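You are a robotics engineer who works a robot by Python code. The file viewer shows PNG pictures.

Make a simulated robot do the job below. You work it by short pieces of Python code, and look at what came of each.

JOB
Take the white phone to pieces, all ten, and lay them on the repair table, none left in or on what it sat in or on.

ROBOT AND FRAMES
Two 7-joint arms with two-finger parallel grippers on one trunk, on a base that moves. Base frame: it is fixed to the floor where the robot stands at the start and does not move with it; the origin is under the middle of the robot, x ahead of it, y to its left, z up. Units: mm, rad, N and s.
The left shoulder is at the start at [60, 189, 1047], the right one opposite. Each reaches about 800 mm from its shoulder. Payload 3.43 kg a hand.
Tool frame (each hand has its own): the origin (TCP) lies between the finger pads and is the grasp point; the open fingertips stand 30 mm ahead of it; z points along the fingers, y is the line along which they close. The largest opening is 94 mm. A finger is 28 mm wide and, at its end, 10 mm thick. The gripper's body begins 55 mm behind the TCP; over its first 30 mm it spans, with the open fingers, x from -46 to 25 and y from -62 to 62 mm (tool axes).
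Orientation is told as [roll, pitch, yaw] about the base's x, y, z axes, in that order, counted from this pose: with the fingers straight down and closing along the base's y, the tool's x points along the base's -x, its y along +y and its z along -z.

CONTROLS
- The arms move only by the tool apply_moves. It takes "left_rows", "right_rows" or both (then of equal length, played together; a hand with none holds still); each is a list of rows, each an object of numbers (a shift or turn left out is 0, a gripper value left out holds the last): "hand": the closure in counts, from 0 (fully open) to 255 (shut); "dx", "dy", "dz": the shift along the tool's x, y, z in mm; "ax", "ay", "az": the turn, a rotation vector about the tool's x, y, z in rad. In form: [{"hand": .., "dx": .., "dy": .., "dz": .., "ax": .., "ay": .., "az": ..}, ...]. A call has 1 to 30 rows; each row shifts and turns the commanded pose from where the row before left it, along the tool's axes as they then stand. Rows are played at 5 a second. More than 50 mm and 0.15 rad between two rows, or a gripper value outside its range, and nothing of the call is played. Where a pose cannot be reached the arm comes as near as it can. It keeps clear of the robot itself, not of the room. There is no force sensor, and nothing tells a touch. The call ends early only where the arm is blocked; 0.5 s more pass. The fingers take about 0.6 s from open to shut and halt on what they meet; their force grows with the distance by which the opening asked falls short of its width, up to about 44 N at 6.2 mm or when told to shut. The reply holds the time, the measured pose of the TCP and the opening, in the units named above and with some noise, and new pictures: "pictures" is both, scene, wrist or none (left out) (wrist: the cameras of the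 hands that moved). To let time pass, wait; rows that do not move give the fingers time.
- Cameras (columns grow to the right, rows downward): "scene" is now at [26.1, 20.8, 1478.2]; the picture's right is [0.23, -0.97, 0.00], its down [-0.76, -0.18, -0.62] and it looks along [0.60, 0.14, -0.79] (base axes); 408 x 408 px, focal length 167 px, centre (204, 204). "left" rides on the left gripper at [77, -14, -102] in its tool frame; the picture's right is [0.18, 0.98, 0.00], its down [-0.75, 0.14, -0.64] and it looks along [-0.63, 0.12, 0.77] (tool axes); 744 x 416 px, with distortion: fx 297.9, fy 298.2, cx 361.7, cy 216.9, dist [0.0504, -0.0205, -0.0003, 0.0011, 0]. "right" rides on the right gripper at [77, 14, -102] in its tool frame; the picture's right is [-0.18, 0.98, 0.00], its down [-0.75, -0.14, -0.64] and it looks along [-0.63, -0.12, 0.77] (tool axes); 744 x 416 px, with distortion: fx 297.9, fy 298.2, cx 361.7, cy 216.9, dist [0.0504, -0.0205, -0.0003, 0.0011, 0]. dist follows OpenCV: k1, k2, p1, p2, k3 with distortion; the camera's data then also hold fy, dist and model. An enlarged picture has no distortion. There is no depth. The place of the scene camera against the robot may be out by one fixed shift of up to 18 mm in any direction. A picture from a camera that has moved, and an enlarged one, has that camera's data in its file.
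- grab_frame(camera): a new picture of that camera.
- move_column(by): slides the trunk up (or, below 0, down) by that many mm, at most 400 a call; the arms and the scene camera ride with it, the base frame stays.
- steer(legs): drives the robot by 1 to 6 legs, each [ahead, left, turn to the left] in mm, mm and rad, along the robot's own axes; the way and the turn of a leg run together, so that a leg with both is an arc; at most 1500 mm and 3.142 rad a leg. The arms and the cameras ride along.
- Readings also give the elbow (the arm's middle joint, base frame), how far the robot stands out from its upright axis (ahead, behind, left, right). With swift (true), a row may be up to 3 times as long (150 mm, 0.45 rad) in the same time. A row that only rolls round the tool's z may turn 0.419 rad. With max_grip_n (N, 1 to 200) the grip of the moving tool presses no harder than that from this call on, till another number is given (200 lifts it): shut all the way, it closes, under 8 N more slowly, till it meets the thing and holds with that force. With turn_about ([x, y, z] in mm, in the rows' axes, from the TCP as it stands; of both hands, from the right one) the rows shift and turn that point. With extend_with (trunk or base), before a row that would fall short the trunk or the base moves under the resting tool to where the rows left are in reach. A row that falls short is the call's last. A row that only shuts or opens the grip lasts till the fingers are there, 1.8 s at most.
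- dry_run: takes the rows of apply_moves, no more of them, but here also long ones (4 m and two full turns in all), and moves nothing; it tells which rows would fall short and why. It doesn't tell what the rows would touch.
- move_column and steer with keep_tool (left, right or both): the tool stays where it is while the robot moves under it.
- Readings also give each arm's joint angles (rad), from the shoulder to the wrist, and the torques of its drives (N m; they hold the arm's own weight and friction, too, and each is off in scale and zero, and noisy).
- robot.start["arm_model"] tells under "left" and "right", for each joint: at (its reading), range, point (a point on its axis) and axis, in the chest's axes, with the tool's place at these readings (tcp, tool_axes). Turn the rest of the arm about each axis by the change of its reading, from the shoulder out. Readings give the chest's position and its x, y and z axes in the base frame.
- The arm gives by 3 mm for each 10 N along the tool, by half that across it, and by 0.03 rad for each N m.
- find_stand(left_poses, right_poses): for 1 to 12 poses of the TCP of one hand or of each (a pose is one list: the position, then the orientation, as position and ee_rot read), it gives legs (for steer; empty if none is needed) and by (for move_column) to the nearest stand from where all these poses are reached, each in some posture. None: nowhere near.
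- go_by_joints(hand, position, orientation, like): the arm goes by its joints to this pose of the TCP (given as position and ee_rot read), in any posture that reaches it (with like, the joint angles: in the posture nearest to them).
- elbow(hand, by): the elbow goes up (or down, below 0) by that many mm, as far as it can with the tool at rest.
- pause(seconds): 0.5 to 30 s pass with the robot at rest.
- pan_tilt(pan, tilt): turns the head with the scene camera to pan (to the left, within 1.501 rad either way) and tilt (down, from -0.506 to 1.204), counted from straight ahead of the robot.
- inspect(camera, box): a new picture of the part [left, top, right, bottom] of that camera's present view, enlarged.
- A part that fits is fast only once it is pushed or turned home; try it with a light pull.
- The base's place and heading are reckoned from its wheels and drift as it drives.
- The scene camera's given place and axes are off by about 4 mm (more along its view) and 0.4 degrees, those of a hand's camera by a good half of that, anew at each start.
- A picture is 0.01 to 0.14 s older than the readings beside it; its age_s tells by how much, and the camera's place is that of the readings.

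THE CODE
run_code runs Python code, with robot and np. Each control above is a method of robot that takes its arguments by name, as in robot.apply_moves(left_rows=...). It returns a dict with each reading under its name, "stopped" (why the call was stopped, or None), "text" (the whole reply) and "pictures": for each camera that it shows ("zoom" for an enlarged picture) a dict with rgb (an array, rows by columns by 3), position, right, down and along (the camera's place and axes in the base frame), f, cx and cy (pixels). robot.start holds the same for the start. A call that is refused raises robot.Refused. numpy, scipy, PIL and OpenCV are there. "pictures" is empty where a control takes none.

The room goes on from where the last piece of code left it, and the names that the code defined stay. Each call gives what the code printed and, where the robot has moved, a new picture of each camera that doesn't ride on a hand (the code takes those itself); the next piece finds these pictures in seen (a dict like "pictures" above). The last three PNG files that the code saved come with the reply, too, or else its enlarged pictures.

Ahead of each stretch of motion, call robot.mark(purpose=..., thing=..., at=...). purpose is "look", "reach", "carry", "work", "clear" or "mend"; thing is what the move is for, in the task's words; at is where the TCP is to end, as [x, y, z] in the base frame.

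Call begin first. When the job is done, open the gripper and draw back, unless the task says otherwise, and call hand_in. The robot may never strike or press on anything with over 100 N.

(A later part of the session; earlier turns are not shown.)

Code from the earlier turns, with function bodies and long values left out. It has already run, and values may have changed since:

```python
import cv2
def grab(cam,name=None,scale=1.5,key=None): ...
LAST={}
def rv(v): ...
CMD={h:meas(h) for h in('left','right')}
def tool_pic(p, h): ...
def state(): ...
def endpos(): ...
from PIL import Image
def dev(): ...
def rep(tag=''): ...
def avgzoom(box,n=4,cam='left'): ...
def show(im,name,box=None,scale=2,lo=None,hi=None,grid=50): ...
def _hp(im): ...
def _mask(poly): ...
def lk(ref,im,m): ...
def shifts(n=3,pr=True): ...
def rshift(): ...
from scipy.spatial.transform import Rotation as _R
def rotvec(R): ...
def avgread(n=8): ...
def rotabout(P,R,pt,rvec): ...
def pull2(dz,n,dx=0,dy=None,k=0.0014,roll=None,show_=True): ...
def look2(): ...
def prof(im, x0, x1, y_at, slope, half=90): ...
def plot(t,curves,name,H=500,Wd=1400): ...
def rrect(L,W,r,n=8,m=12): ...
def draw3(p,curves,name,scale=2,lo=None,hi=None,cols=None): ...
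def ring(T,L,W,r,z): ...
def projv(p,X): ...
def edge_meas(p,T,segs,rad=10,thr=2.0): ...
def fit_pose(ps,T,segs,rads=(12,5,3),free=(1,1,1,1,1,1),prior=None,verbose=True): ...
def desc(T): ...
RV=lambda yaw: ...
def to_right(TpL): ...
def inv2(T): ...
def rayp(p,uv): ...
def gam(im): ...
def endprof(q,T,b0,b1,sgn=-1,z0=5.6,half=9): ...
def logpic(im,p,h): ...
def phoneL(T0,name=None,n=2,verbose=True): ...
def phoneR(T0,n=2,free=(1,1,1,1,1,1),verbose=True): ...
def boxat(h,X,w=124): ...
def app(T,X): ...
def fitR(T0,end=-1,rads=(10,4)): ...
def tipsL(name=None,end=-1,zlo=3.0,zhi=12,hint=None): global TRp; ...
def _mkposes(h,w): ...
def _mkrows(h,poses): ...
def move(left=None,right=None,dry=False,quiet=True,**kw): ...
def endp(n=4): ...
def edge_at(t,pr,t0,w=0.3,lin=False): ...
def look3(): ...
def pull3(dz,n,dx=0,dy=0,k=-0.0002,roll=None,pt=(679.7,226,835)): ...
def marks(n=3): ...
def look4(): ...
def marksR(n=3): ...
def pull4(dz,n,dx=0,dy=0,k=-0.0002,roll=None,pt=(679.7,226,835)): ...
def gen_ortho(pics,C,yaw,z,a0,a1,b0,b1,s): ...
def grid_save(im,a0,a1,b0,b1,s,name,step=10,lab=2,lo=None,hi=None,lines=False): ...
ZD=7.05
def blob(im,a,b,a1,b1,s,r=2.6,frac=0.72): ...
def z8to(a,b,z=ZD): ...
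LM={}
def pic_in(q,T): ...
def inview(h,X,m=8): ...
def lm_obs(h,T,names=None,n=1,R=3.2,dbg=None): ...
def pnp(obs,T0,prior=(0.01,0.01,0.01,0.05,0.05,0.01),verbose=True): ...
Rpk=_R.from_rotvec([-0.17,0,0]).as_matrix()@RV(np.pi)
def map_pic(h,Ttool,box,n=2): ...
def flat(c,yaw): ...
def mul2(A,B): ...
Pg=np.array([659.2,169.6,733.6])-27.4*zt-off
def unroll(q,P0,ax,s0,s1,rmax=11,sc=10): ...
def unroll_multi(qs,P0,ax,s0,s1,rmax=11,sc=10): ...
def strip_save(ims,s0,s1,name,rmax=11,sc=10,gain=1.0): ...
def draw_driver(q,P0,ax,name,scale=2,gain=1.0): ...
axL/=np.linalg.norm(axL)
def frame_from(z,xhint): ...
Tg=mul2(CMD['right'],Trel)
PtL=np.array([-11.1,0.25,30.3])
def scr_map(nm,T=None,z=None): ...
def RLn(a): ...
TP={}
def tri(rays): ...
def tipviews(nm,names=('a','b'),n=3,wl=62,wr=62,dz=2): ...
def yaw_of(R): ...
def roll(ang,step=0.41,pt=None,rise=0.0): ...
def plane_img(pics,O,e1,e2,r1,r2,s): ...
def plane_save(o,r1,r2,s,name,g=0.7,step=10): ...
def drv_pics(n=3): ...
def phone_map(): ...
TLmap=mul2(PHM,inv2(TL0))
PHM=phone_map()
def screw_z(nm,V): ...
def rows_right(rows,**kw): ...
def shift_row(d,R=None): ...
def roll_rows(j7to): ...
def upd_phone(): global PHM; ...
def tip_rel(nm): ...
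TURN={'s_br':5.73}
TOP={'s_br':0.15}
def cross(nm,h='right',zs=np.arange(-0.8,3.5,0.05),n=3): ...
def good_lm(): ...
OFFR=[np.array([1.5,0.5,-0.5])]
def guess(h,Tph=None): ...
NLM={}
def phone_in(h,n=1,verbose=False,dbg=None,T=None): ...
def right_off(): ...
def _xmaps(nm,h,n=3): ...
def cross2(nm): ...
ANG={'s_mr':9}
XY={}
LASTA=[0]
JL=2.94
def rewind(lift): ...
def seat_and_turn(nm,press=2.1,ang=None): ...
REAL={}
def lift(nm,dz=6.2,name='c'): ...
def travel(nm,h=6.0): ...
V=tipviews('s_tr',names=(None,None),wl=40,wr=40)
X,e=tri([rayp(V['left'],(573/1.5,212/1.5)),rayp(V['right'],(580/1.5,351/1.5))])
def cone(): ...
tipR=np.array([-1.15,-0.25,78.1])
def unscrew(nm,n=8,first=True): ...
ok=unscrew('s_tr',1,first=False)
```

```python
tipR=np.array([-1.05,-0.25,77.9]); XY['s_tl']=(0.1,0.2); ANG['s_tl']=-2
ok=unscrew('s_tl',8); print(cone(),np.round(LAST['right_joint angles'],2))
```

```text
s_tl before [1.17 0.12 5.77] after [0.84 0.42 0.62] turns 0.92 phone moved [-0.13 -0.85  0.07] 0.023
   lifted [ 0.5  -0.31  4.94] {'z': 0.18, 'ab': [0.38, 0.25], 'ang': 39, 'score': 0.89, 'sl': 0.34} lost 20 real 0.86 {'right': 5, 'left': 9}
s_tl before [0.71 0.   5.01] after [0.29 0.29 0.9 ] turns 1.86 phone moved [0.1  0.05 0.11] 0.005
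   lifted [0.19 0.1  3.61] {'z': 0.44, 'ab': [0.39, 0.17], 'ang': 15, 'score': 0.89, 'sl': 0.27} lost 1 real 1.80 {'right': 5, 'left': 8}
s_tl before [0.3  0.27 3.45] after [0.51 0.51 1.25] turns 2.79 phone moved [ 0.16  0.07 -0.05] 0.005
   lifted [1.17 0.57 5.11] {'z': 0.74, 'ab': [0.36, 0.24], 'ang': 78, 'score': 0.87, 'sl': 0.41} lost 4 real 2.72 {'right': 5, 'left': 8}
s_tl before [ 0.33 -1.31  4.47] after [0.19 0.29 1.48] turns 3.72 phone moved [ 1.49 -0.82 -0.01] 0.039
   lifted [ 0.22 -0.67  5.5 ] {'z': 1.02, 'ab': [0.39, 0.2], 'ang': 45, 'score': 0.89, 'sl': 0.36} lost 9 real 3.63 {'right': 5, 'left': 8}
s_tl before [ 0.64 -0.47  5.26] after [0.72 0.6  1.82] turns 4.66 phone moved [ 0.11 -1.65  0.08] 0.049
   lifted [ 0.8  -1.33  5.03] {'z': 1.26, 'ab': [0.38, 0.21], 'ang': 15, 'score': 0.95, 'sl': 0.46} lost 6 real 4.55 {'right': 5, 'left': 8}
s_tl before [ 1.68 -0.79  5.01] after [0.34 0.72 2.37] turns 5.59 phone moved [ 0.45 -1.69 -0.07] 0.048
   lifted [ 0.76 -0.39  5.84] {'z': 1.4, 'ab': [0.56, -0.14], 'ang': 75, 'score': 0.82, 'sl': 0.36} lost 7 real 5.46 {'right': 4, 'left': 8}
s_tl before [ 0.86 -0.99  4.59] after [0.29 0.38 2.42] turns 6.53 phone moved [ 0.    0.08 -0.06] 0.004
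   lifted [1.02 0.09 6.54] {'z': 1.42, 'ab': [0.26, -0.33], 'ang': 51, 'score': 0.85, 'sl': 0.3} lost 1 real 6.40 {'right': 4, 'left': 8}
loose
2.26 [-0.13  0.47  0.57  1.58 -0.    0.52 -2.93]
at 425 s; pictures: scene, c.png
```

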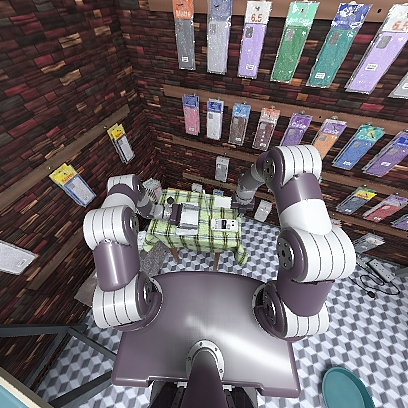

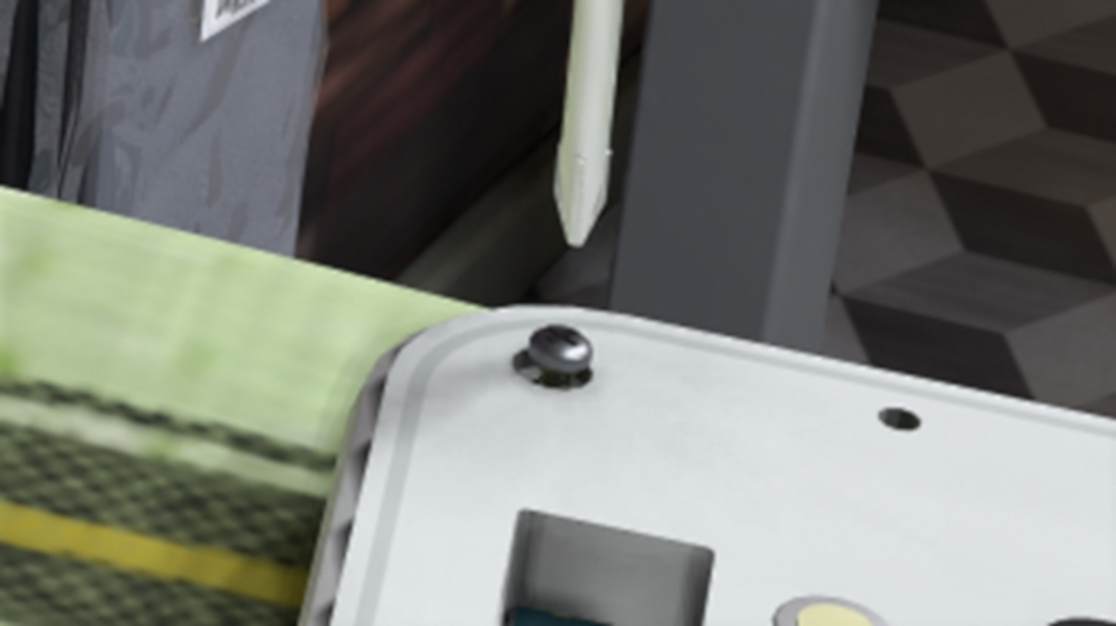

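```python
print(np.round(PHM[0],1),np.round(rotvec(PHM[1]),3))
def unscrew(nm,n=8,first=True):
    TOP.setdefault(nm,-0.15); cp=None
    for k in range(n):
        ang=None if TOP[nm]<1.3 else 3.7
        if k or not first:
            rr,a=roll_rows(JL if ang is None else -JL+ang); rows_right(rr)
        r0=REAL.get(nm,0); t=seat_and_turn(nm,press=2.4)
        c=lift(nm,dz=6.4,name='c'); exp=min(-0.12+0.29*REAL[nm],1.55)
        if np.hypot(t[0],t[1])>1.3 or c['score']<0.5 or abs(c['z']-exp)>0.5 and c['sl']>0.37:
            print('check'); tipviews(nm,wl=40,wr=40); TOP[nm]=exp; return False
        TOP[nm]=exp; XY[nm]=np.clip(c['ab'],-.25,.25)
        if cp and REAL[nm]>5.0 and c['z']>1.25 and (np.linalg.norm(np.subtract(c['ab'],cp['ab']))>0.22 or c['z']-cp['z']<0.14*(REAL[nm]-r0)) or REAL[nm]>6.4: print('loose'); return True
        cp=c
    return False
travel('s_ml')
```

```text
[657.4  56.4 728.8] [-0.002 -0.006 -1.6  ]
every row is in reach
[-1.11 -0.42  4.62] {'right': 4, 'left': 8} [-0.24  0.51  0.55  1.53  0.01  0.56  2.89] {'z': 0.18, 'ab': [-0.3, 0.15], 'ang': 87, 'score': 0.9, 'sl': 0.3}
{'left': array([575.3, 271.2]), 'right': array([535.9, 363.1])}
at 428 s; pictures: scene, a.png, b.png
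```

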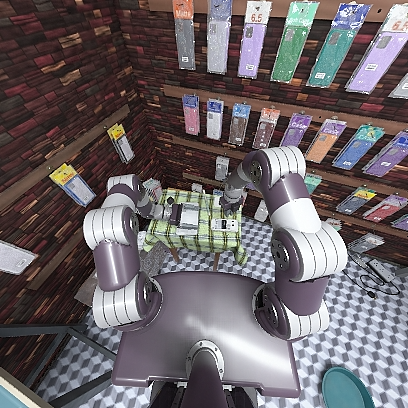

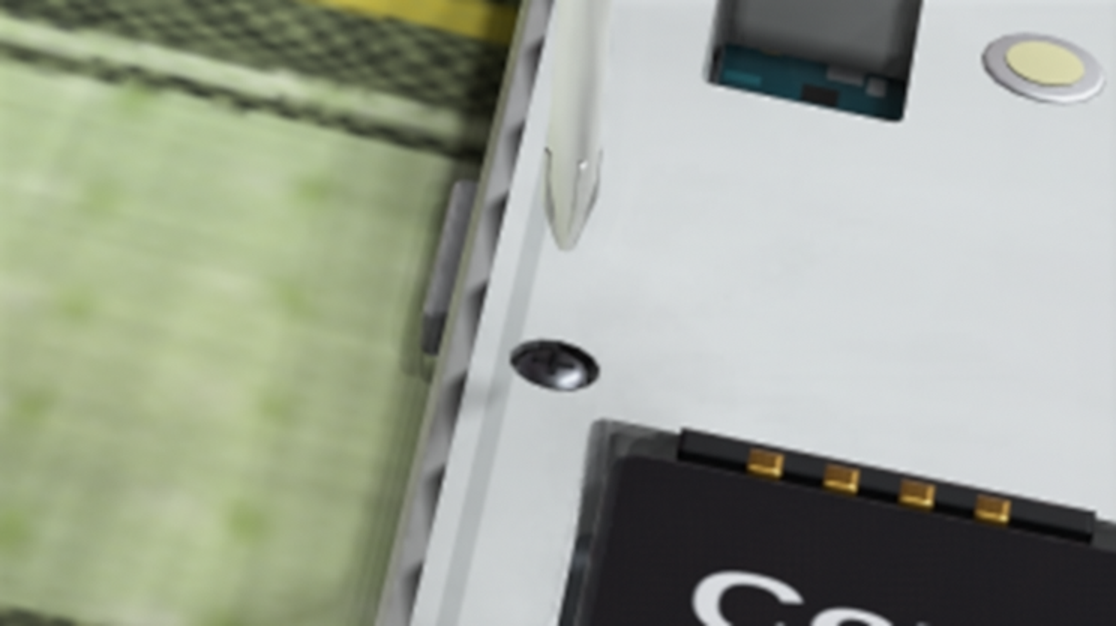

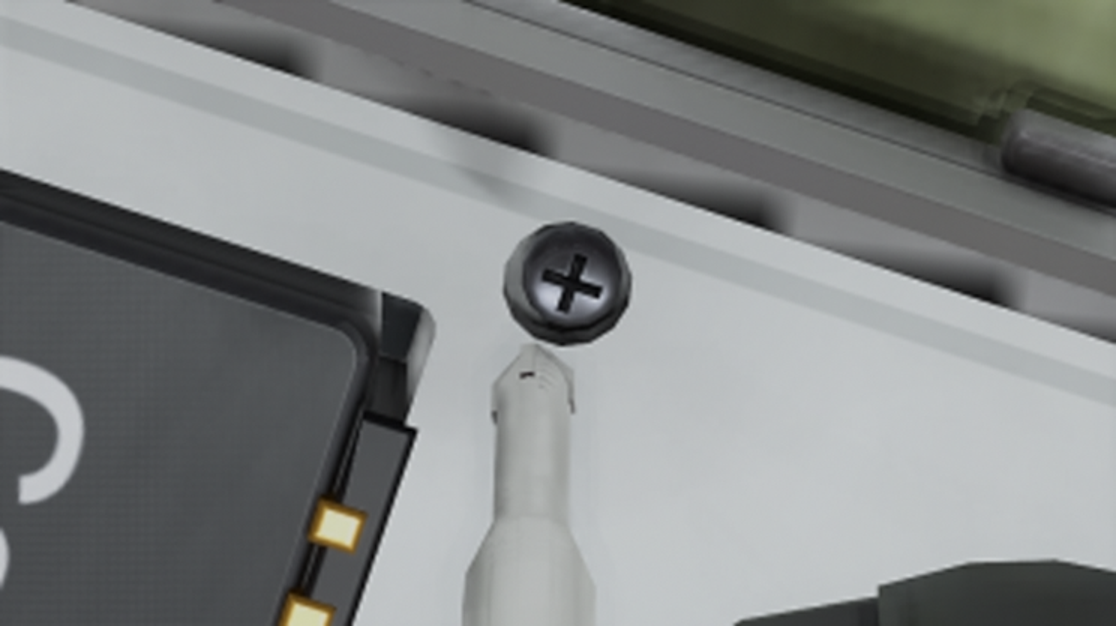

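```python
def guess(h,Tph=None):
    P,R=CMD[h]
    if h=='right': return mul2(inv2((P+OFFR[0]-R@np.array([-1.5,-0.3,0]),rv([0.003,0.007,0.001])@R)),PHM if Tph is None else Tph)
    return mul2(inv2((P+np.array([1.5,0.5,-0.5]),R)),PHM if Tph is None else Tph)
OFFR[0]=np.array([0.6,-0.7,-0.1])
def phone_in(h,n=1,verbose=False,dbg=None,T=None):
    T=guess(h) if T is None else T; T0=T; pri=(0.02,0.02,0.6,2,2,0.5) if h=='right' else (0.01,0.01,0.01,0.05,0.05,0.01)
    obs=lm_obs(h,T,names=good_lm(),n=n,R=4,dbg=dbg)
    if len(obs)>=2: T=pnp(obs,T0,prior=pri,verbose=False)
    if len(obs)<len(good_lm()) and np.linalg.norm(T[0]-T0[0])>0.8:
        obs=lm_obs(h,T,names=good_lm(),n=n,R=3,dbg=dbg)
    if len(obs)>=1: T=pnp(obs,T0,prior=pri,verbose=verbose)
    NLM[h]=len(obs); TP[h]=T; return T
phone_in('right',verbose=True); print(right_off(),np.round(tip_rel('s_ml'),2),cross2('s_ml'))
V=tipviews('s_ml',names=(None,None),wl=40,wr=40); tp=app(inv2(TP['right']),tipR); print({h:np.round(projv(V[h],tp)*1.5,1) for h in V})
```

```text
pnp {'s_bl': 0.6, 'h1': 0.2, 'h5': 0.3, 'h6': 0.4}
(array([ 0.736, -0.077, -0.885]), array([-0.001,  0.008, -0.001])) [-0.93 -0.43  4.77] {'z': 0.06, 'ab': [-0.08, 0.05], 'ang': 3, 'score': 0.87, 'sl': 0.32}
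{'left': array([576.4, 265.2]), 'right': array([535.9, 374.7])}
at 428 s; pictures: 5363_zoom.png, 5364_zoom.png, 5365_zoom.png
```

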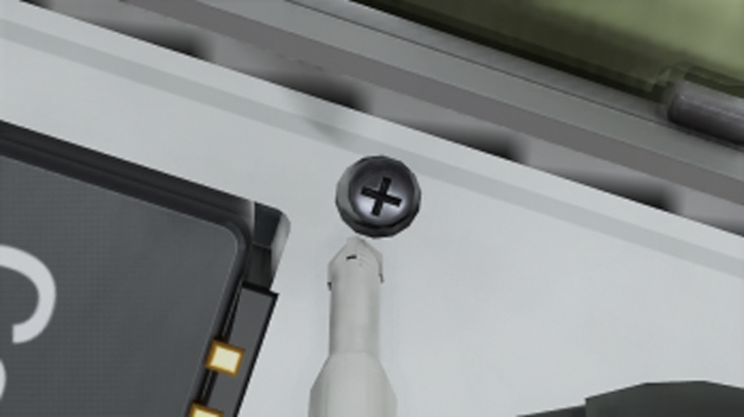

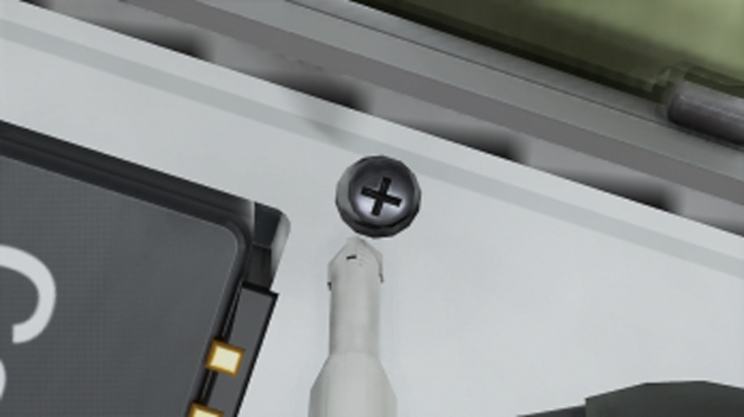

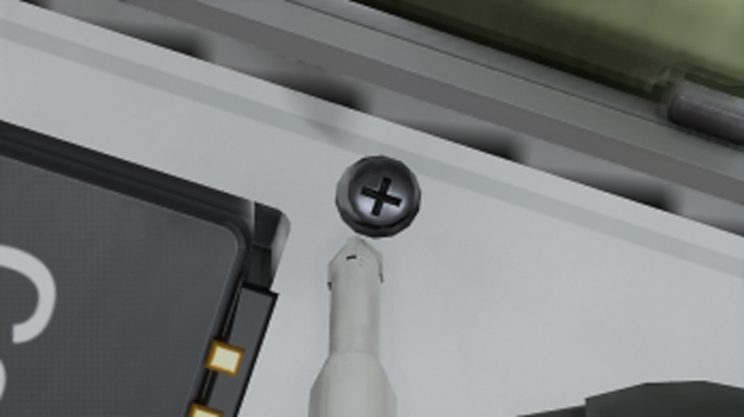

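```python
def seat_and_turn(nm,press=2.1,ang=None):
    upd_phone(); t=tip_rel(nm); c=cross2(nm); ab=np.array(c['ab']) if c['score']>0.6 and np.isfinite(c['z']) else np.zeros(2)
    d=PHM[1]@(np.r_[ab*0.7+[0.1,-0.1],TOP[nm]-press]-t)
    rr,a=roll_rows(-JL if ang is None else max(-JL,LAST['right_joint angles'][6]-ang)); LASTA[0]=a
    r=rows_right([shift_row([d[0],d[1],d[2]*0.4]),shift_row([0,0,d[2]*0.6]),dict(),dict()]+rr)
    TURN[nm]=TURN.get(nm,0)+a; T0=TP['left']; upd_phone(); t2=tip_rel(nm); D=mul2(inv2(T0),TP['left'])
    print(nm,'before',np.round(t,2),'after',np.round(t2,2),'turns %.2f'%(TURN[nm]/2/np.pi),'phone moved',np.round(D[0],2),round(float(rotvec(D[1])[2]),3))
    return t2
ANG['s_ml']=0
ok=unscrew('s_ml',8); print(cone(),np.round(LAST['right_joint angles'],2))
```

```text
s_ml before [-0.93 -0.43  4.77] after [ 0.14  0.3  -0.43] turns 0.93 phone moved [ 0.22 -0.03 -0.  ] -0.0
   lifted [ 1.07 -0.36  4.15] {'z': 0.36, 'ab': [-0.0, -0.02], 'ang': 60, 'score': 0.87, 'sl': 0.34} lost 4 real 0.92 {'right': 5, 'left': 8}
s_ml before [ 0.21 -0.5   4.07] after [ 0.33 -0.28 -0.09] turns 1.86 phone moved [ 0.51  0.76 -0.21] 0.007
   lifted [ 0.57 -1.15  4.42] {'z': 0.64, 'ab': [-0.03, 0.0], 'ang': 33, 'score': 0.87, 'sl': 0.34} lost 3 real 1.84 {'right': 5, 'left': 7}
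s_ml before [ 0.   -0.89  4.08] after [ 0.3  -0.05  0.09] turns 2.80 phone moved [-0.01  0.55 -0.07] 0.001
   lifted [ 0.63 -0.05  4.4 ] {'z': 0.94, 'ab': [-0.07, 0.03], 'ang': 87, 'score': 0.87, 'sl': 0.43} lost 14 real 2.74 {'right': 5, 'left': 7}
s_ml before [ 0.44 -0.47  4.88] after [ 0.09 -0.67  0.41] turns 3.74 phone moved [ 0.1   0.55 -0.06] 0.002
   lifted [-0.02 -0.82  4.25] {'z': 1.14, 'ab': [-0.01, -0.03], 'ang': 57, 'score': 0.87, 'sl': 0.39} lost 7 real 3.66 {'right': 5, 'left': 7}
s_ml before [-0.08 -0.65  3.87] after [-0.13  0.27  0.61] turns 4.67 phone moved [ 0.16  0.14 -0.03] -0.003
   lifted [ 0.18 -0.22  5.31] {'z': 1.4, 'ab': [-0.03, -0.02], 'ang': 81, 'score': 0.86, 'sl': 0.37} lost 42 real 4.47 {'right': 5, 'left': 7}
s_ml before [0.32 0.78 5.97] after [-0.01 -0.32  0.76] turns 5.61 phone moved [ 0.01  0.37 -0.14] 0.003
   lifted [ 0.83 -1.36  4.3 ] {'z': 1.52, 'ab': [0.17, -0.12], 'ang': 60, 'score': 0.87, 'sl': 0.39} lost -2 real 5.42 {'right': 5, 'left': 7}
loose
2.26 [-0.24  0.51  0.56  1.51 -0.    0.57 -2.94]
at 475 s; pictures: scene, c.png
```

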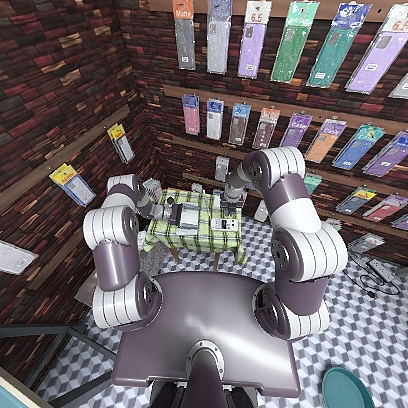

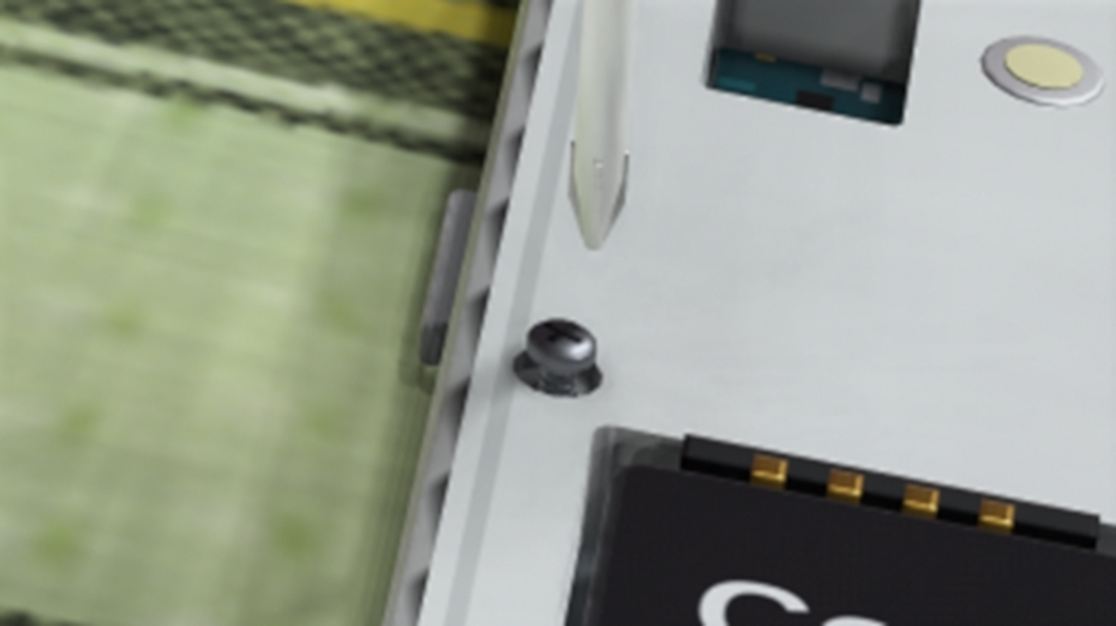

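```python
travel('s_bl',h=6.5)
```

```text
every row is in reach
[0.33 0.98 7.81] {'right': 3, 'left': 6} [-0.41  0.57  0.51  1.44  0.    0.62  2.9 ] {'z': -0.2, 'ab': [0.06, -0.15], 'ang': 3, 'score': 0.91, 'sl': 0.46}
{'left': array([556.4, 166.7]), 'right': array([582.1, 387.3])}
at 478 s; pictures: scene, a.png, b.png
```

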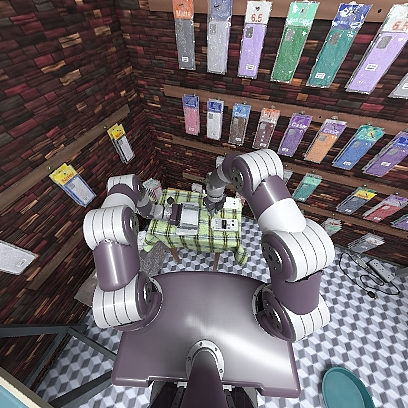

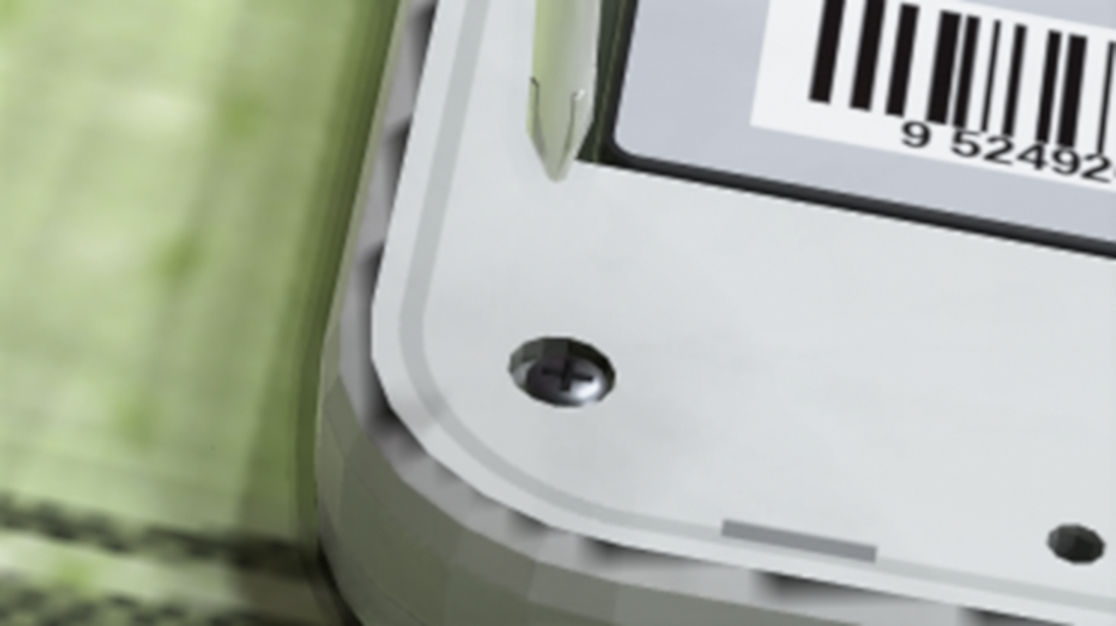

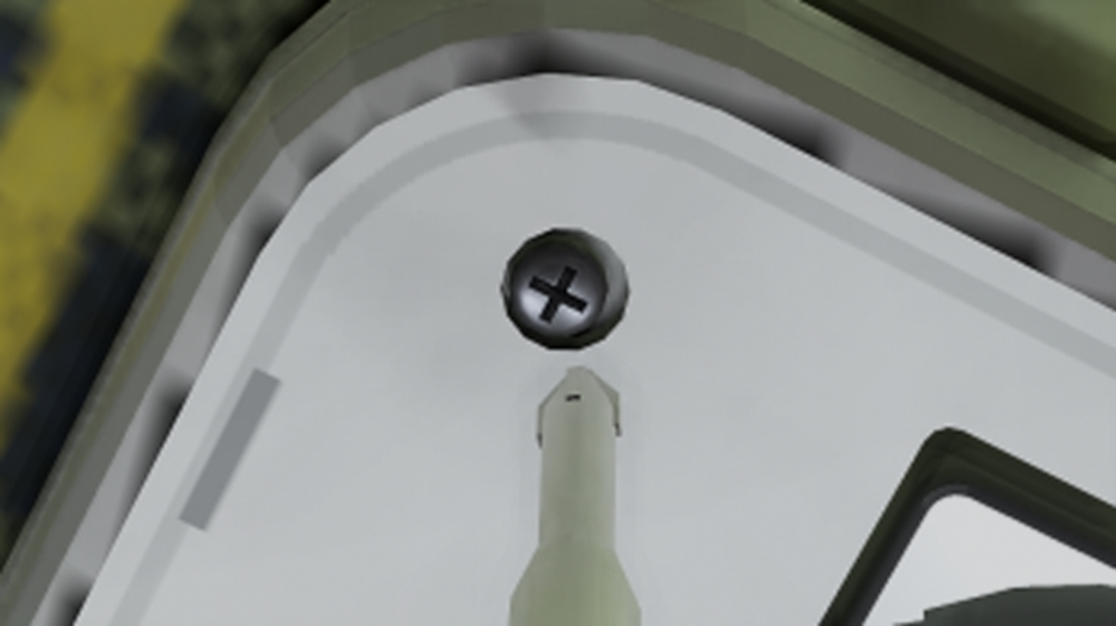

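```python
ANG['s_bl']=3
ok=unscrew('s_bl',8); print(cone(),np.round(LAST['right_joint angles'],2))
```

```text
s_bl before [0.33 0.98 7.83] after [-0.3  -0.21  0.18] turns 0.93 phone moved [-0.55  0.53  0.16] 0.004
   lifted [ 0.94 -0.01  3.61] {'z': 0.16, 'ab': [0.13, -0.25], 'ang': 63, 'score': 0.86, 'sl': 0.35} lost 5 real 0.92 {'right': 4, 'left': 6}
s_bl before [ 0.65 -0.39  3.77] after [ 0.2  -0.46  0.33] turns 1.86 phone moved [-0.38  0.22  0.17] -0.004
   lifted [ 1.04 -0.43  4.11] {'z': 0.46, 'ab': [0.13, -0.27], 'ang': 36, 'score': 0.93, 'sl': 0.36} lost 4 real 1.84 {'right': 4, 'left': 5}
s_bl before [ 0.5  -0.75  3.96] after [ 0.11 -0.09  0.53] turns 2.80 phone moved [-0.27  0.56  0.01] -0.005
   lifted [0.42 0.15 4.05] {'z': 0.66, 'ab': [0.12, -0.19], 'ang': 12, 'score': 0.85, 'sl': 0.5} lost 0 real 2.78 {'right': 4, 'left': 5}
s_bl before [ 0.04 -0.61  4.11] after [-0.05  0.41  0.93] turns 3.73 phone moved [-0.08  0.34  0.06] 0.004
   lifted [1.07 0.16 4.53] {'z': 1.06, 'ab': [0.13, -0.26], 'ang': 72, 'score': 0.91, 'sl': 0.41} lost 5 real 3.69 {'right': 4, 'left': 5}
s_bl before [ 0.75 -0.62  4.93] after [ 0.58 -0.05  0.92] turns 4.66 phone moved [-0.75  0.25  0.1 ] -0.01
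   lifted [-0.18 -1.05  4.54] {'z': 1.34, 'ab': [0.07, -0.2], 'ang': 45, 'score': 0.91, 'sl': 0.56} lost 3 real 4.62 {'right': 4, 'left': 5}
s_bl before [ 0.37 -0.09  5.3 ] after [ 0.61 -0.37  1.31] turns 5.60 phone moved [0.12 0.68 0.02] 0.008
   lifted [ 0.6  -0.56  4.99] {'z': 1.36, 'ab': [0.37, 0.12], 'ang': 24, 'score': 0.92, 'sl': 0.51} lost -2 real 5.56 {'right': 4, 'left': 5}
loose
2.31 [-0.41  0.57  0.53  1.42 -0.    0.62 -2.94]
at 524 s; pictures: scene, c.png
```

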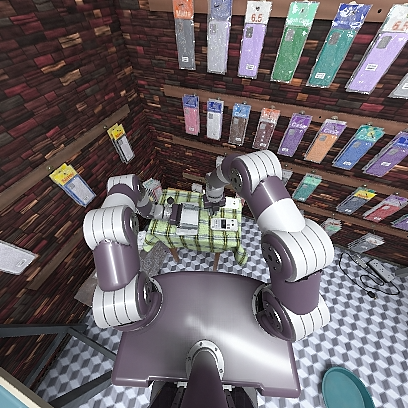

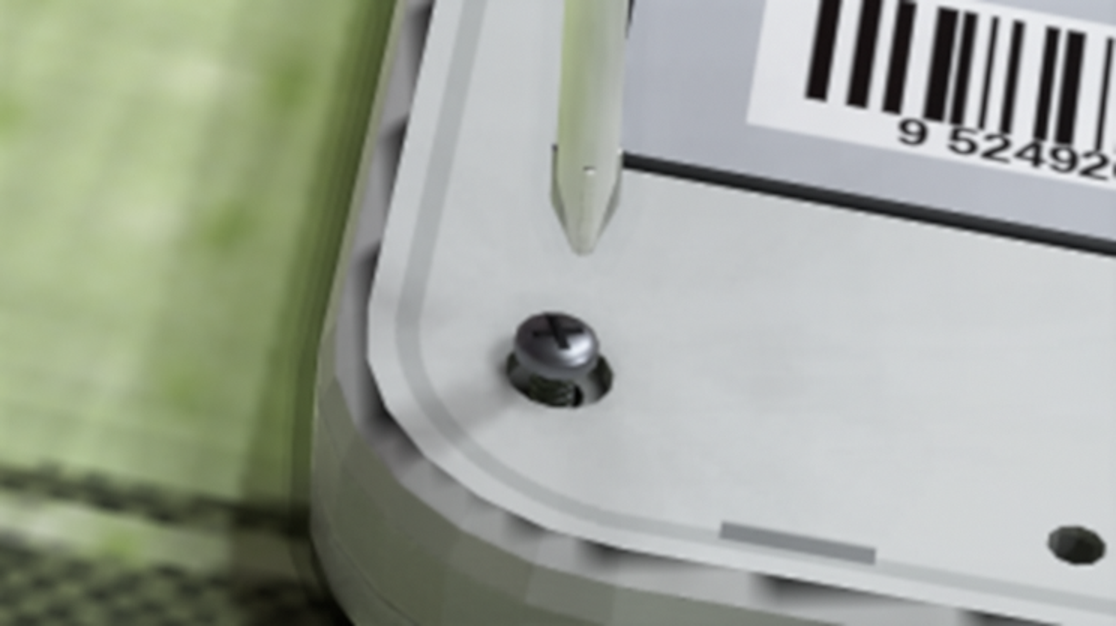

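```python
upd_phone(); phone_in('right'); tiles=[]
for nm in ('s_tl','s_tr','s_ml','s_mr','s_bl','s_br'):
    col=[]
    for h in ('left','right'):
        X=app(TP[h],np.r_[LM[nm],ZD+0.7]); im,p=avgzoom(boxat(h,X,w=40),4,h); q=tool_pic(p,h); uv=projv(q,X); k=q['f']/np.linalg.norm(X-q['position'])
        M=np.array([[k/40,0,uv[0]-120*k/40],[0,k/40,uv[1]-120*k/40]]); col.append(cv2.warpAffine(im,M,(240,240),flags=cv2.INTER_CUBIC|cv2.WARP_INVERSE_MAP))
    tiles.append(np.vstack(col))
Image.fromarray(np.clip(255*(np.clip(np.hstack(tiles),0,255)/255)**0.7,0,255).astype(np.uint8)).save('a.png')
pl=grab('left','b',1.5); pr=grab('right','c',1.5)
print(np.round(PHM[0],1),np.round(rotvec(PHM[1]),3)); print(Pg,Rpk,Tg,PtL,axL)
```

```text
[660.7  58.  728.8] [ 0.    -0.006 -1.587]
[657.525 174.012 761.246] [[ 1.    -0.     0.   ]
 [-0.    -0.986 -0.169]
 [ 0.     0.169 -0.986]] (array([664.614, 159.22 , 838.822]), array([[ 0.   ,  1.   ,  0.007],
       [ 0.914, -0.003,  0.405],
       [ 0.405,  0.006, -0.914]])) [-11.1    0.25  30.3 ] [ 0.999  0.    -0.032]
at 524 s; pictures: a.png, b.png, c.png
```

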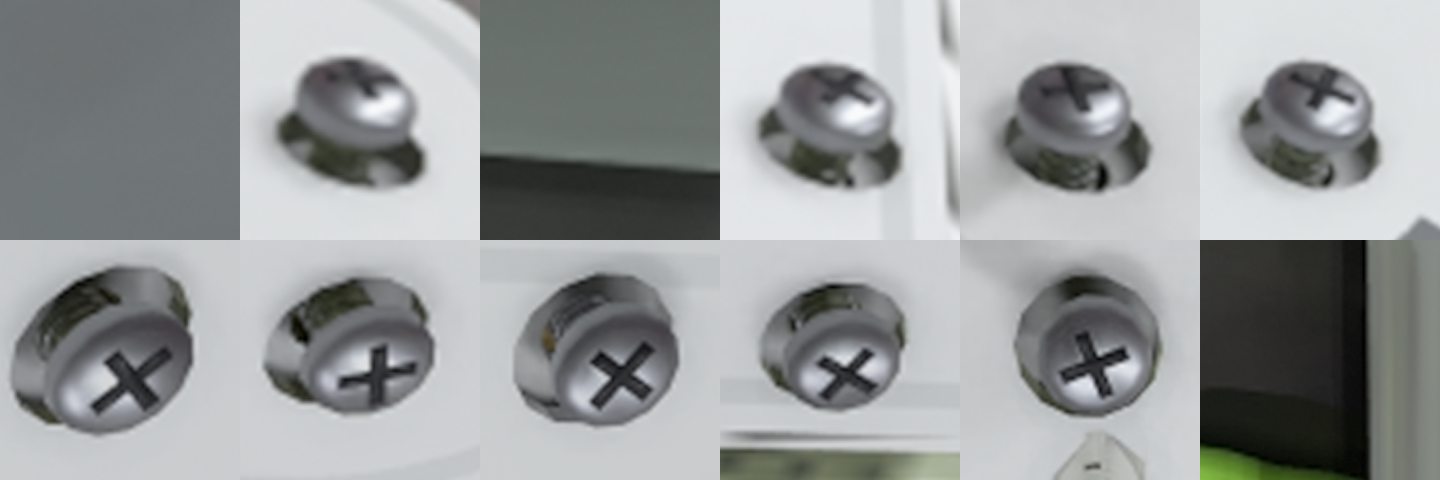

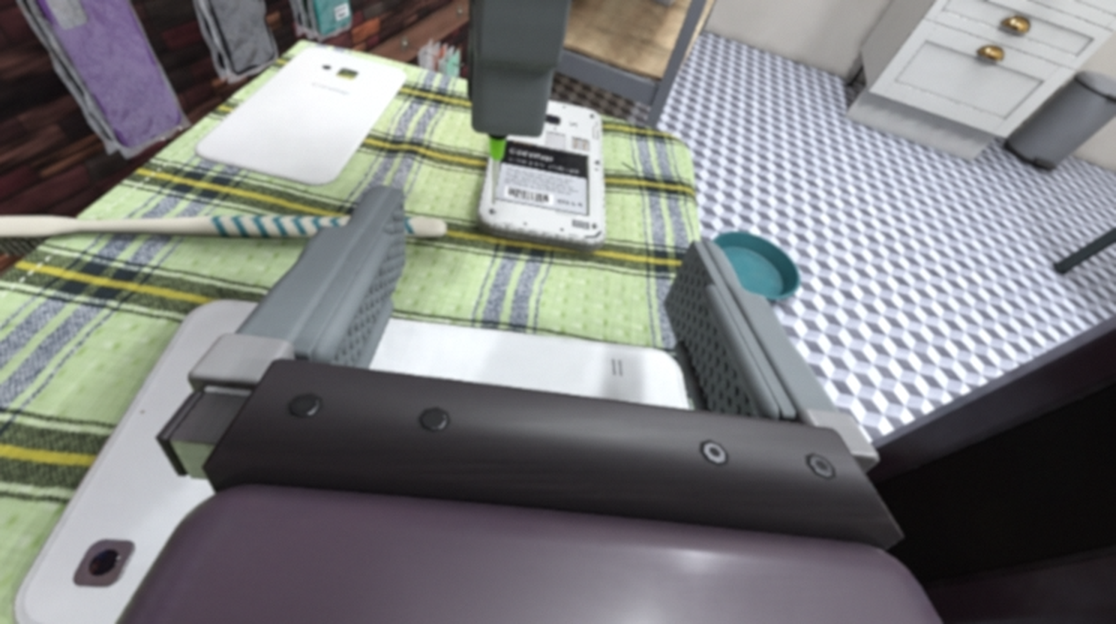

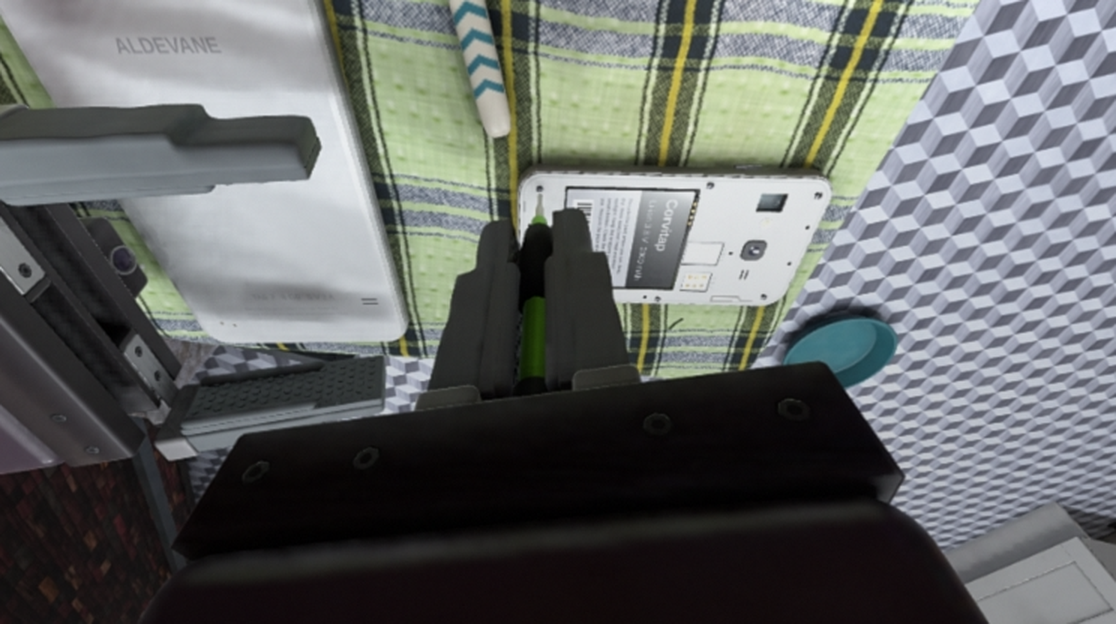

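```python
tipT=np.array([-0.6,-0.3,77.8]); axT=np.array([4.5,-0.6,-53.])-tipT; axT/=np.linalg.norm(axT)
def align(a,b):
    v=np.cross(a,b); return rv(v/np.linalg.norm(v)*np.arctan2(np.linalg.norm(v),a@b))
axM=TLmap[1]@(axL/np.linalg.norm(axL)); R0=RV(0.48); Rho=align(R0@axT,axM)@R0
tipM=app(TLmap,[-11.1,0.25,35.5]); Ptrue=tipM-Rho@tipT
Rc=rv([-0.003,-0.007,-0.001])@Rho; Pc=Ptrue-OFFR[0]+Rho@np.array([-1.5,-0.3,0]); print(np.round(tipM,1),np.round(Pc,1),np.round(axM,3))
P,R=CMD['right']; y0=yaw_of(R)%(2*np.pi); N=20; W=[]
for i in range(1,N+1):
    u=i/N; s=0.5-0.5*np.cos(np.pi*u); zz=np.sin(np.pi/2*min(1,u*1.6))
    Rt=rv(rotvec(Rc@R0.T)*s)@RV(y0+(0.48-y0)*u); W.append(dict(p=[P[0]+(Pc[0]-P[0])*s,P[1]+(Pc[1]-P[1])*s,P[2]+(Pc[2]-P[2])*zz],R=Rt,astep=0.44))
# fewer, larger rows
W=W[1::2]
move(right=W,dry=True)
```

```text
[665.9 184.7 769.2] [668.4 172.5 845.9] [-0.003 -0.191  0.982]
right hand would fall short: row 1 (row 1: joint 7 at its end (1 is at the shoulder); short by 3.0 mm and 0.07 rad; another posture of the arm reaches the last pose; with extend_with the robot looks for a place from which the rows are in reach)
at 524 s; pictures: scene
```

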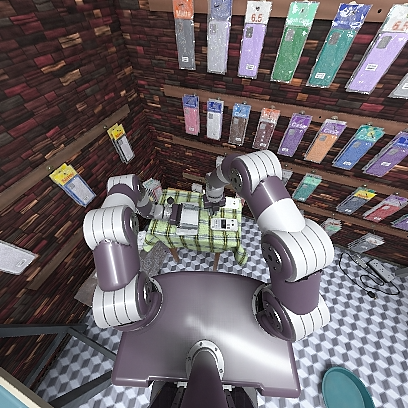

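```python
print(y0,np.round(R,3),np.round(LAST['right_ee_rot'],3),np.round(LAST['right_joint angles'],3))
rows=_mkrows('right',_mkposes('right',W)); print([{k:round(v,2) for k,v in r_.items()} for r_ in rows[:3]],len(rows))
for test in ([dict(az=0.2)],[dict(dz=-6)],[dict(az=0.1),dict(az=0.1,dz=-5)]):
    print(robot.dry_run(right_rows=test)['text'][:200])
```

```text
3.352762033868239 [[ 0.978  0.21  -0.   ]
 [ 0.21  -0.978 -0.   ]
 [-0.    -0.    -1.   ]] [ 0.001 -0.004 -2.939] [-0.414  0.571  0.527  1.421 -0.002  0.625 -2.936]
[{'dx': -0.16, 'dy': -1.44, 'dz': -6.81, 'ax': 0.0, 'ay': 0.0, 'az': -0.19}, {'dx': 0.35, 'dy': -4.22, 'dz': -6.37, 'ax': 0.01, 'ay': 0.0, 'az': 0.29}, {'dx': -1.34, 'dy': -6.51, 'dz': -5.45, 'ax': 0.02, 'ay': -0.0, 'az': 0.29}] 10
every row is in reach
every row is in reach
every row is in reach
at 524 s; pictures: scene
```

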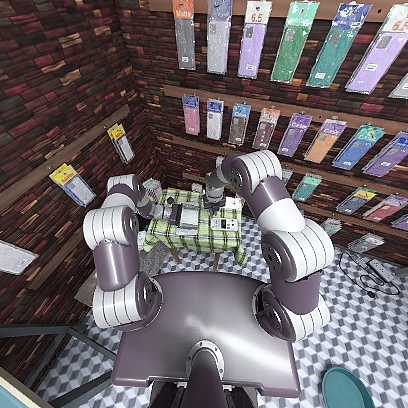

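```python
R0=np.diag([-1.,1,-1])
import types,dis
mine={'S','V','X','T','D','A','w','c','q','P','R','N','W','e','d','t','ax','o','k','M','R0','y0','rows','tiles','col','z','u','s','zz','Rt','Rc','Pc','obs','Tt','T1','T2','q2','q3','qL','pl','pr','ps','J7','Z0','JL','nm','h','f','r','im','p','ok','dk','uv','tp','XY','TOP','ANG','REAL','TURN','NLM','cone','cross','lift','roll','tri','guess','align','travel','rewind'}
def gl(co):
    out={i.argval for i in dis.get_instructions(co) if i.opname=='LOAD_GLOBAL'}
    for c_ in co.co_consts:
        if isinstance(c_,types.CodeType): out|=gl(c_)
    return out
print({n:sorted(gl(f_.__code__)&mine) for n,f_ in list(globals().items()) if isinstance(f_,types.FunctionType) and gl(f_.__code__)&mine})
print(np.round(RV(0),2))
Rb=RV(0.48); Rho=align(Rb@axT,axM)@Rb
tipM=app(TLmap,[-11.1,0.25,35.5]); Ptrue=tipM-Rho@tipT
Rc=rv([-0.003,-0.007,-0.001])@Rho; Pc=Ptrue-OFFR[0]+Rho@np.array([-1.5,-0.3,0]); print(np.round(tipM,1),np.round(Pc,1),np.round(axM,3))
P,R=CMD['right']; y0=yaw_of(R)%(2*np.pi); Wp=[]
for i in range(1,11):
    u=i/10; s=0.5-0.5*np.cos(np.pi*u); zz=np.sin(np.pi/2*min(1,u*1.6))
    Rt=rv(rotvec(Rc@Rb.T)*s)@RV(y0+(0.48-y0)*u); Wp.append(dict(p=[P[0]+(Pc[0]-P[0])*s,P[1]+(Pc[1]-P[1])*s,P[2]+(Pc[2]-P[2])*zz],R=Rt,astep=0.44))
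_=move(right=Wp,dry=True)
print([np.round(np.array(w_['p'])+w_['R']@tipT).tolist() for w_ in Wp])
```

```text
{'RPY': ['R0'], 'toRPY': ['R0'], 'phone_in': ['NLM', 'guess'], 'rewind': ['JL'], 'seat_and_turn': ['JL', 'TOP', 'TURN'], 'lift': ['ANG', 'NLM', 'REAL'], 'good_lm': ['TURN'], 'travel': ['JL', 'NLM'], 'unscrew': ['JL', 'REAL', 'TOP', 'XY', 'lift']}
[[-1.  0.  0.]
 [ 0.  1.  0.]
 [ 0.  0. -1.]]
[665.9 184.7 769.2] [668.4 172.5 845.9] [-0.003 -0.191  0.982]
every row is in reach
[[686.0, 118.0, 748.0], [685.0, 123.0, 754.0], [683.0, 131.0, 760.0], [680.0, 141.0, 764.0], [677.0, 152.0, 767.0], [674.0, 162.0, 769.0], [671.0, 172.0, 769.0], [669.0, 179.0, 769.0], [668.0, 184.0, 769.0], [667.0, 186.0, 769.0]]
at 524 s; pictures: scene
```

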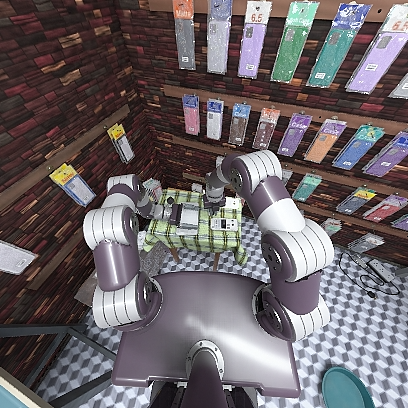

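```python
robot.mark(purpose='carry',thing='screwdriver back to the left hand',at=[float(v) for v in Pc])
r=move(right=Wp,left=[dict(n=3),dict(gap=14,n=1)],swift=True)
print(dev(),LAST['left_finger_gap'],np.round(LAST['right_joint angles'],2))
phone_in('right',verbose=True); print(right_off(),NLM); TLk=TP['left']
T_LR=mul2(TP['left'],inv2(TP['right']))
tL=app(T_LR,tipT); aL=T_LR[1]@axT; print('tip in left',np.round(tL,2),np.round(aL,3))
im,p=avgzoom(boxat('left',np.array([tL-[5,0,0],tL+45*aL]),w=124),3,'left'); qa=tool_pic(p,'left'); qa['rgb']=im; _=draw_driver(qa,tL,aL,'a')
im,p=avgzoom(boxat('right',tipT,w=200),3,'right'); qb=tool_pic(p,'right'); qb['rgb']=im; qb=pic_in(qb,inv2(T_LR)); imb=draw_driver(qb,tL,aL,None)
g=LAST['left_finger_gap']/2
for sy in (-1,1):
    pts=projv(qb,np.array([[13.7,sy*g,10],[13.7,sy*g,32.5],[-13.7,sy*g,32.5],[-13.7,sy*g,10]]))*2; cv2.polylines(imb,[pts.astype(np.int32)],False,(0,0,255),1)
Image.fromarray(imb).save('b.png')
```

```text
{'left': array([ 0.3, -0.6,  0.2]), 'right': array([ 1.09, -0.2 ,  0.56])} 23.8 [-0.47  0.54  0.46  1.48  0.28  0.62 -0.25]
pnp {'h3': 0.0, 'h5': 0.4, 'h6': 0.4}
(array([ 1.15 , -1.024, -0.204]), array([0.004, 0.005, 0.003])) {'right': 3, 'left': 5}
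tip in left [-11.14  -0.4   35.8 ] [ 1.     0.001 -0.031]
at 527 s; pictures: scene, a.png, b.png
```

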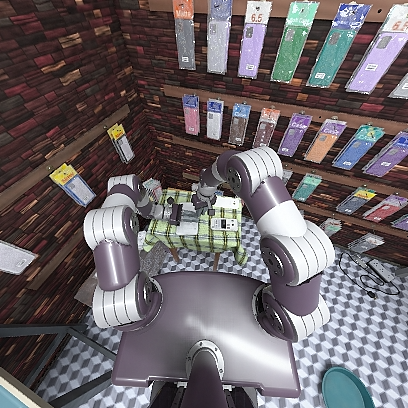

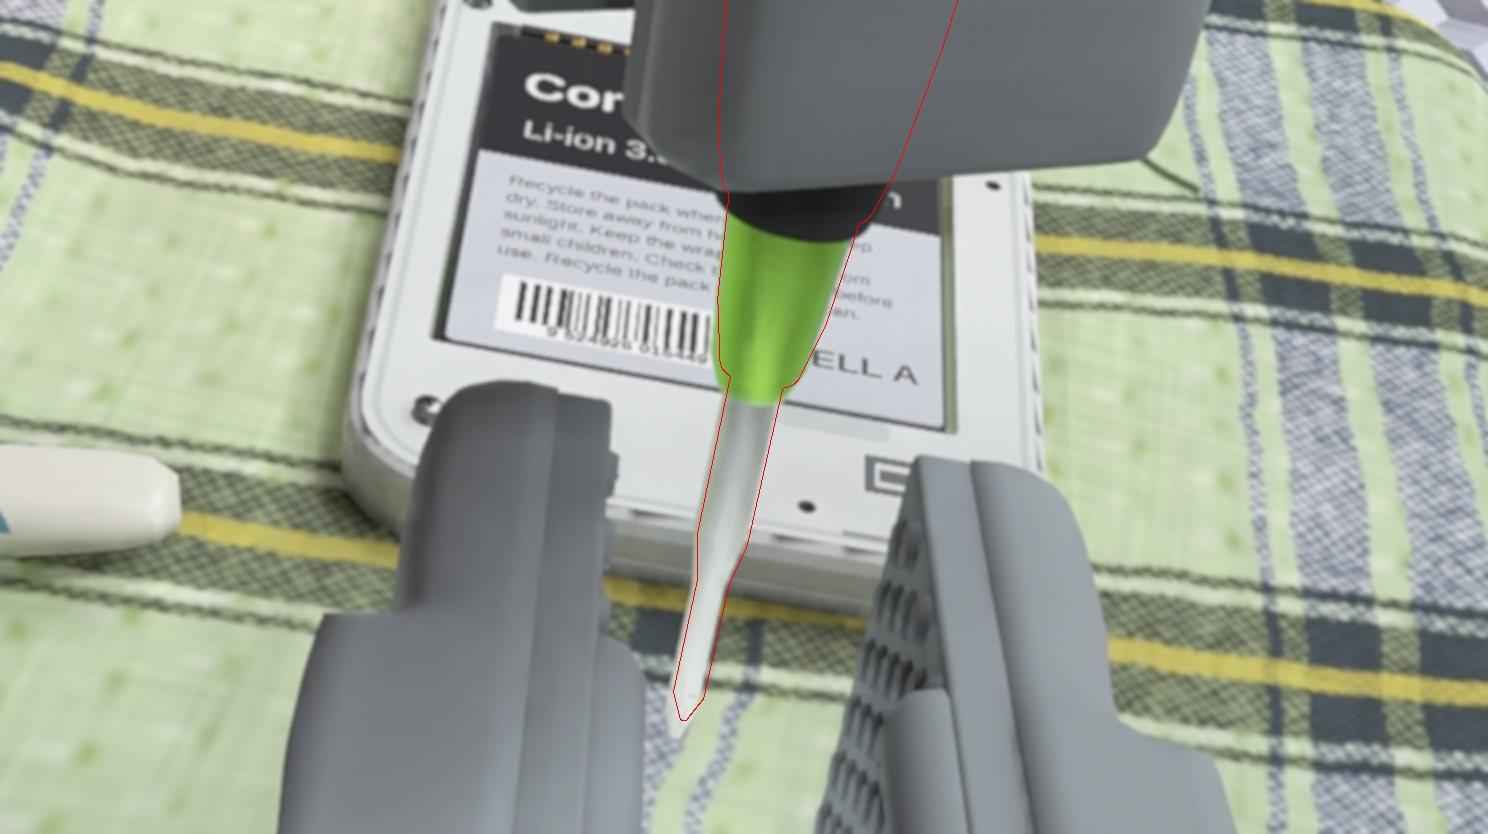

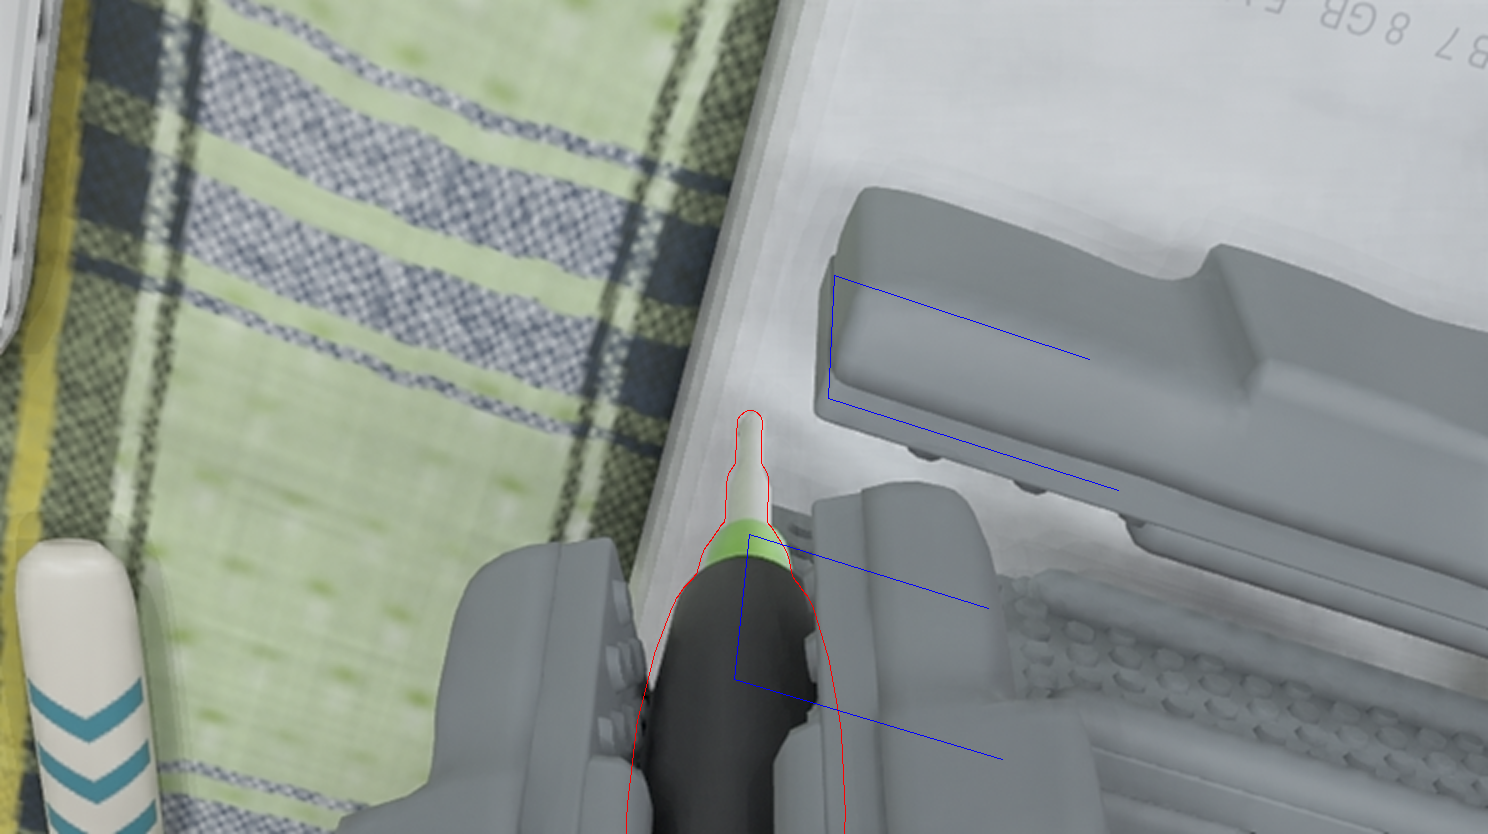

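```python
r=robot.grab_frame(camera='left'); print({k:v for k,v in r.items() if 'gap' in k})
imb=draw_driver(qb,tL,aL,None)
for sy in (-1,1):
    pts=projv(qb,np.array([[13.7,sy*7,10],[13.7,sy*7,32.5],[-13.7,sy*7,32.5],[-13.7,sy*7,10]]))*2; cv2.polylines(imb,[pts.astype(np.int32)],False,(0,0,255),1); print(np.round(pts))
Image.fromarray(imb).save('b.png')
print(np.round(projv(qa,np.array([tL,tL+[0,0,-1],tL+[-1,0,0],tL+[0,1,0]]))*2,1))
```

```text
{}
[[1025.  708.]
 [ 752.  626.]
 [ 766.  484.]
 [1008.  560.]]
[[1093.  550.]
 [ 808.  460.]
 [ 816.  332.]
 [1068.  414.]]
[[683.8 718.8]
 [683.7 726.9]
 [681.2 731.1]
 [698.4 721.1]]
at 527 s; pictures: b.png
```

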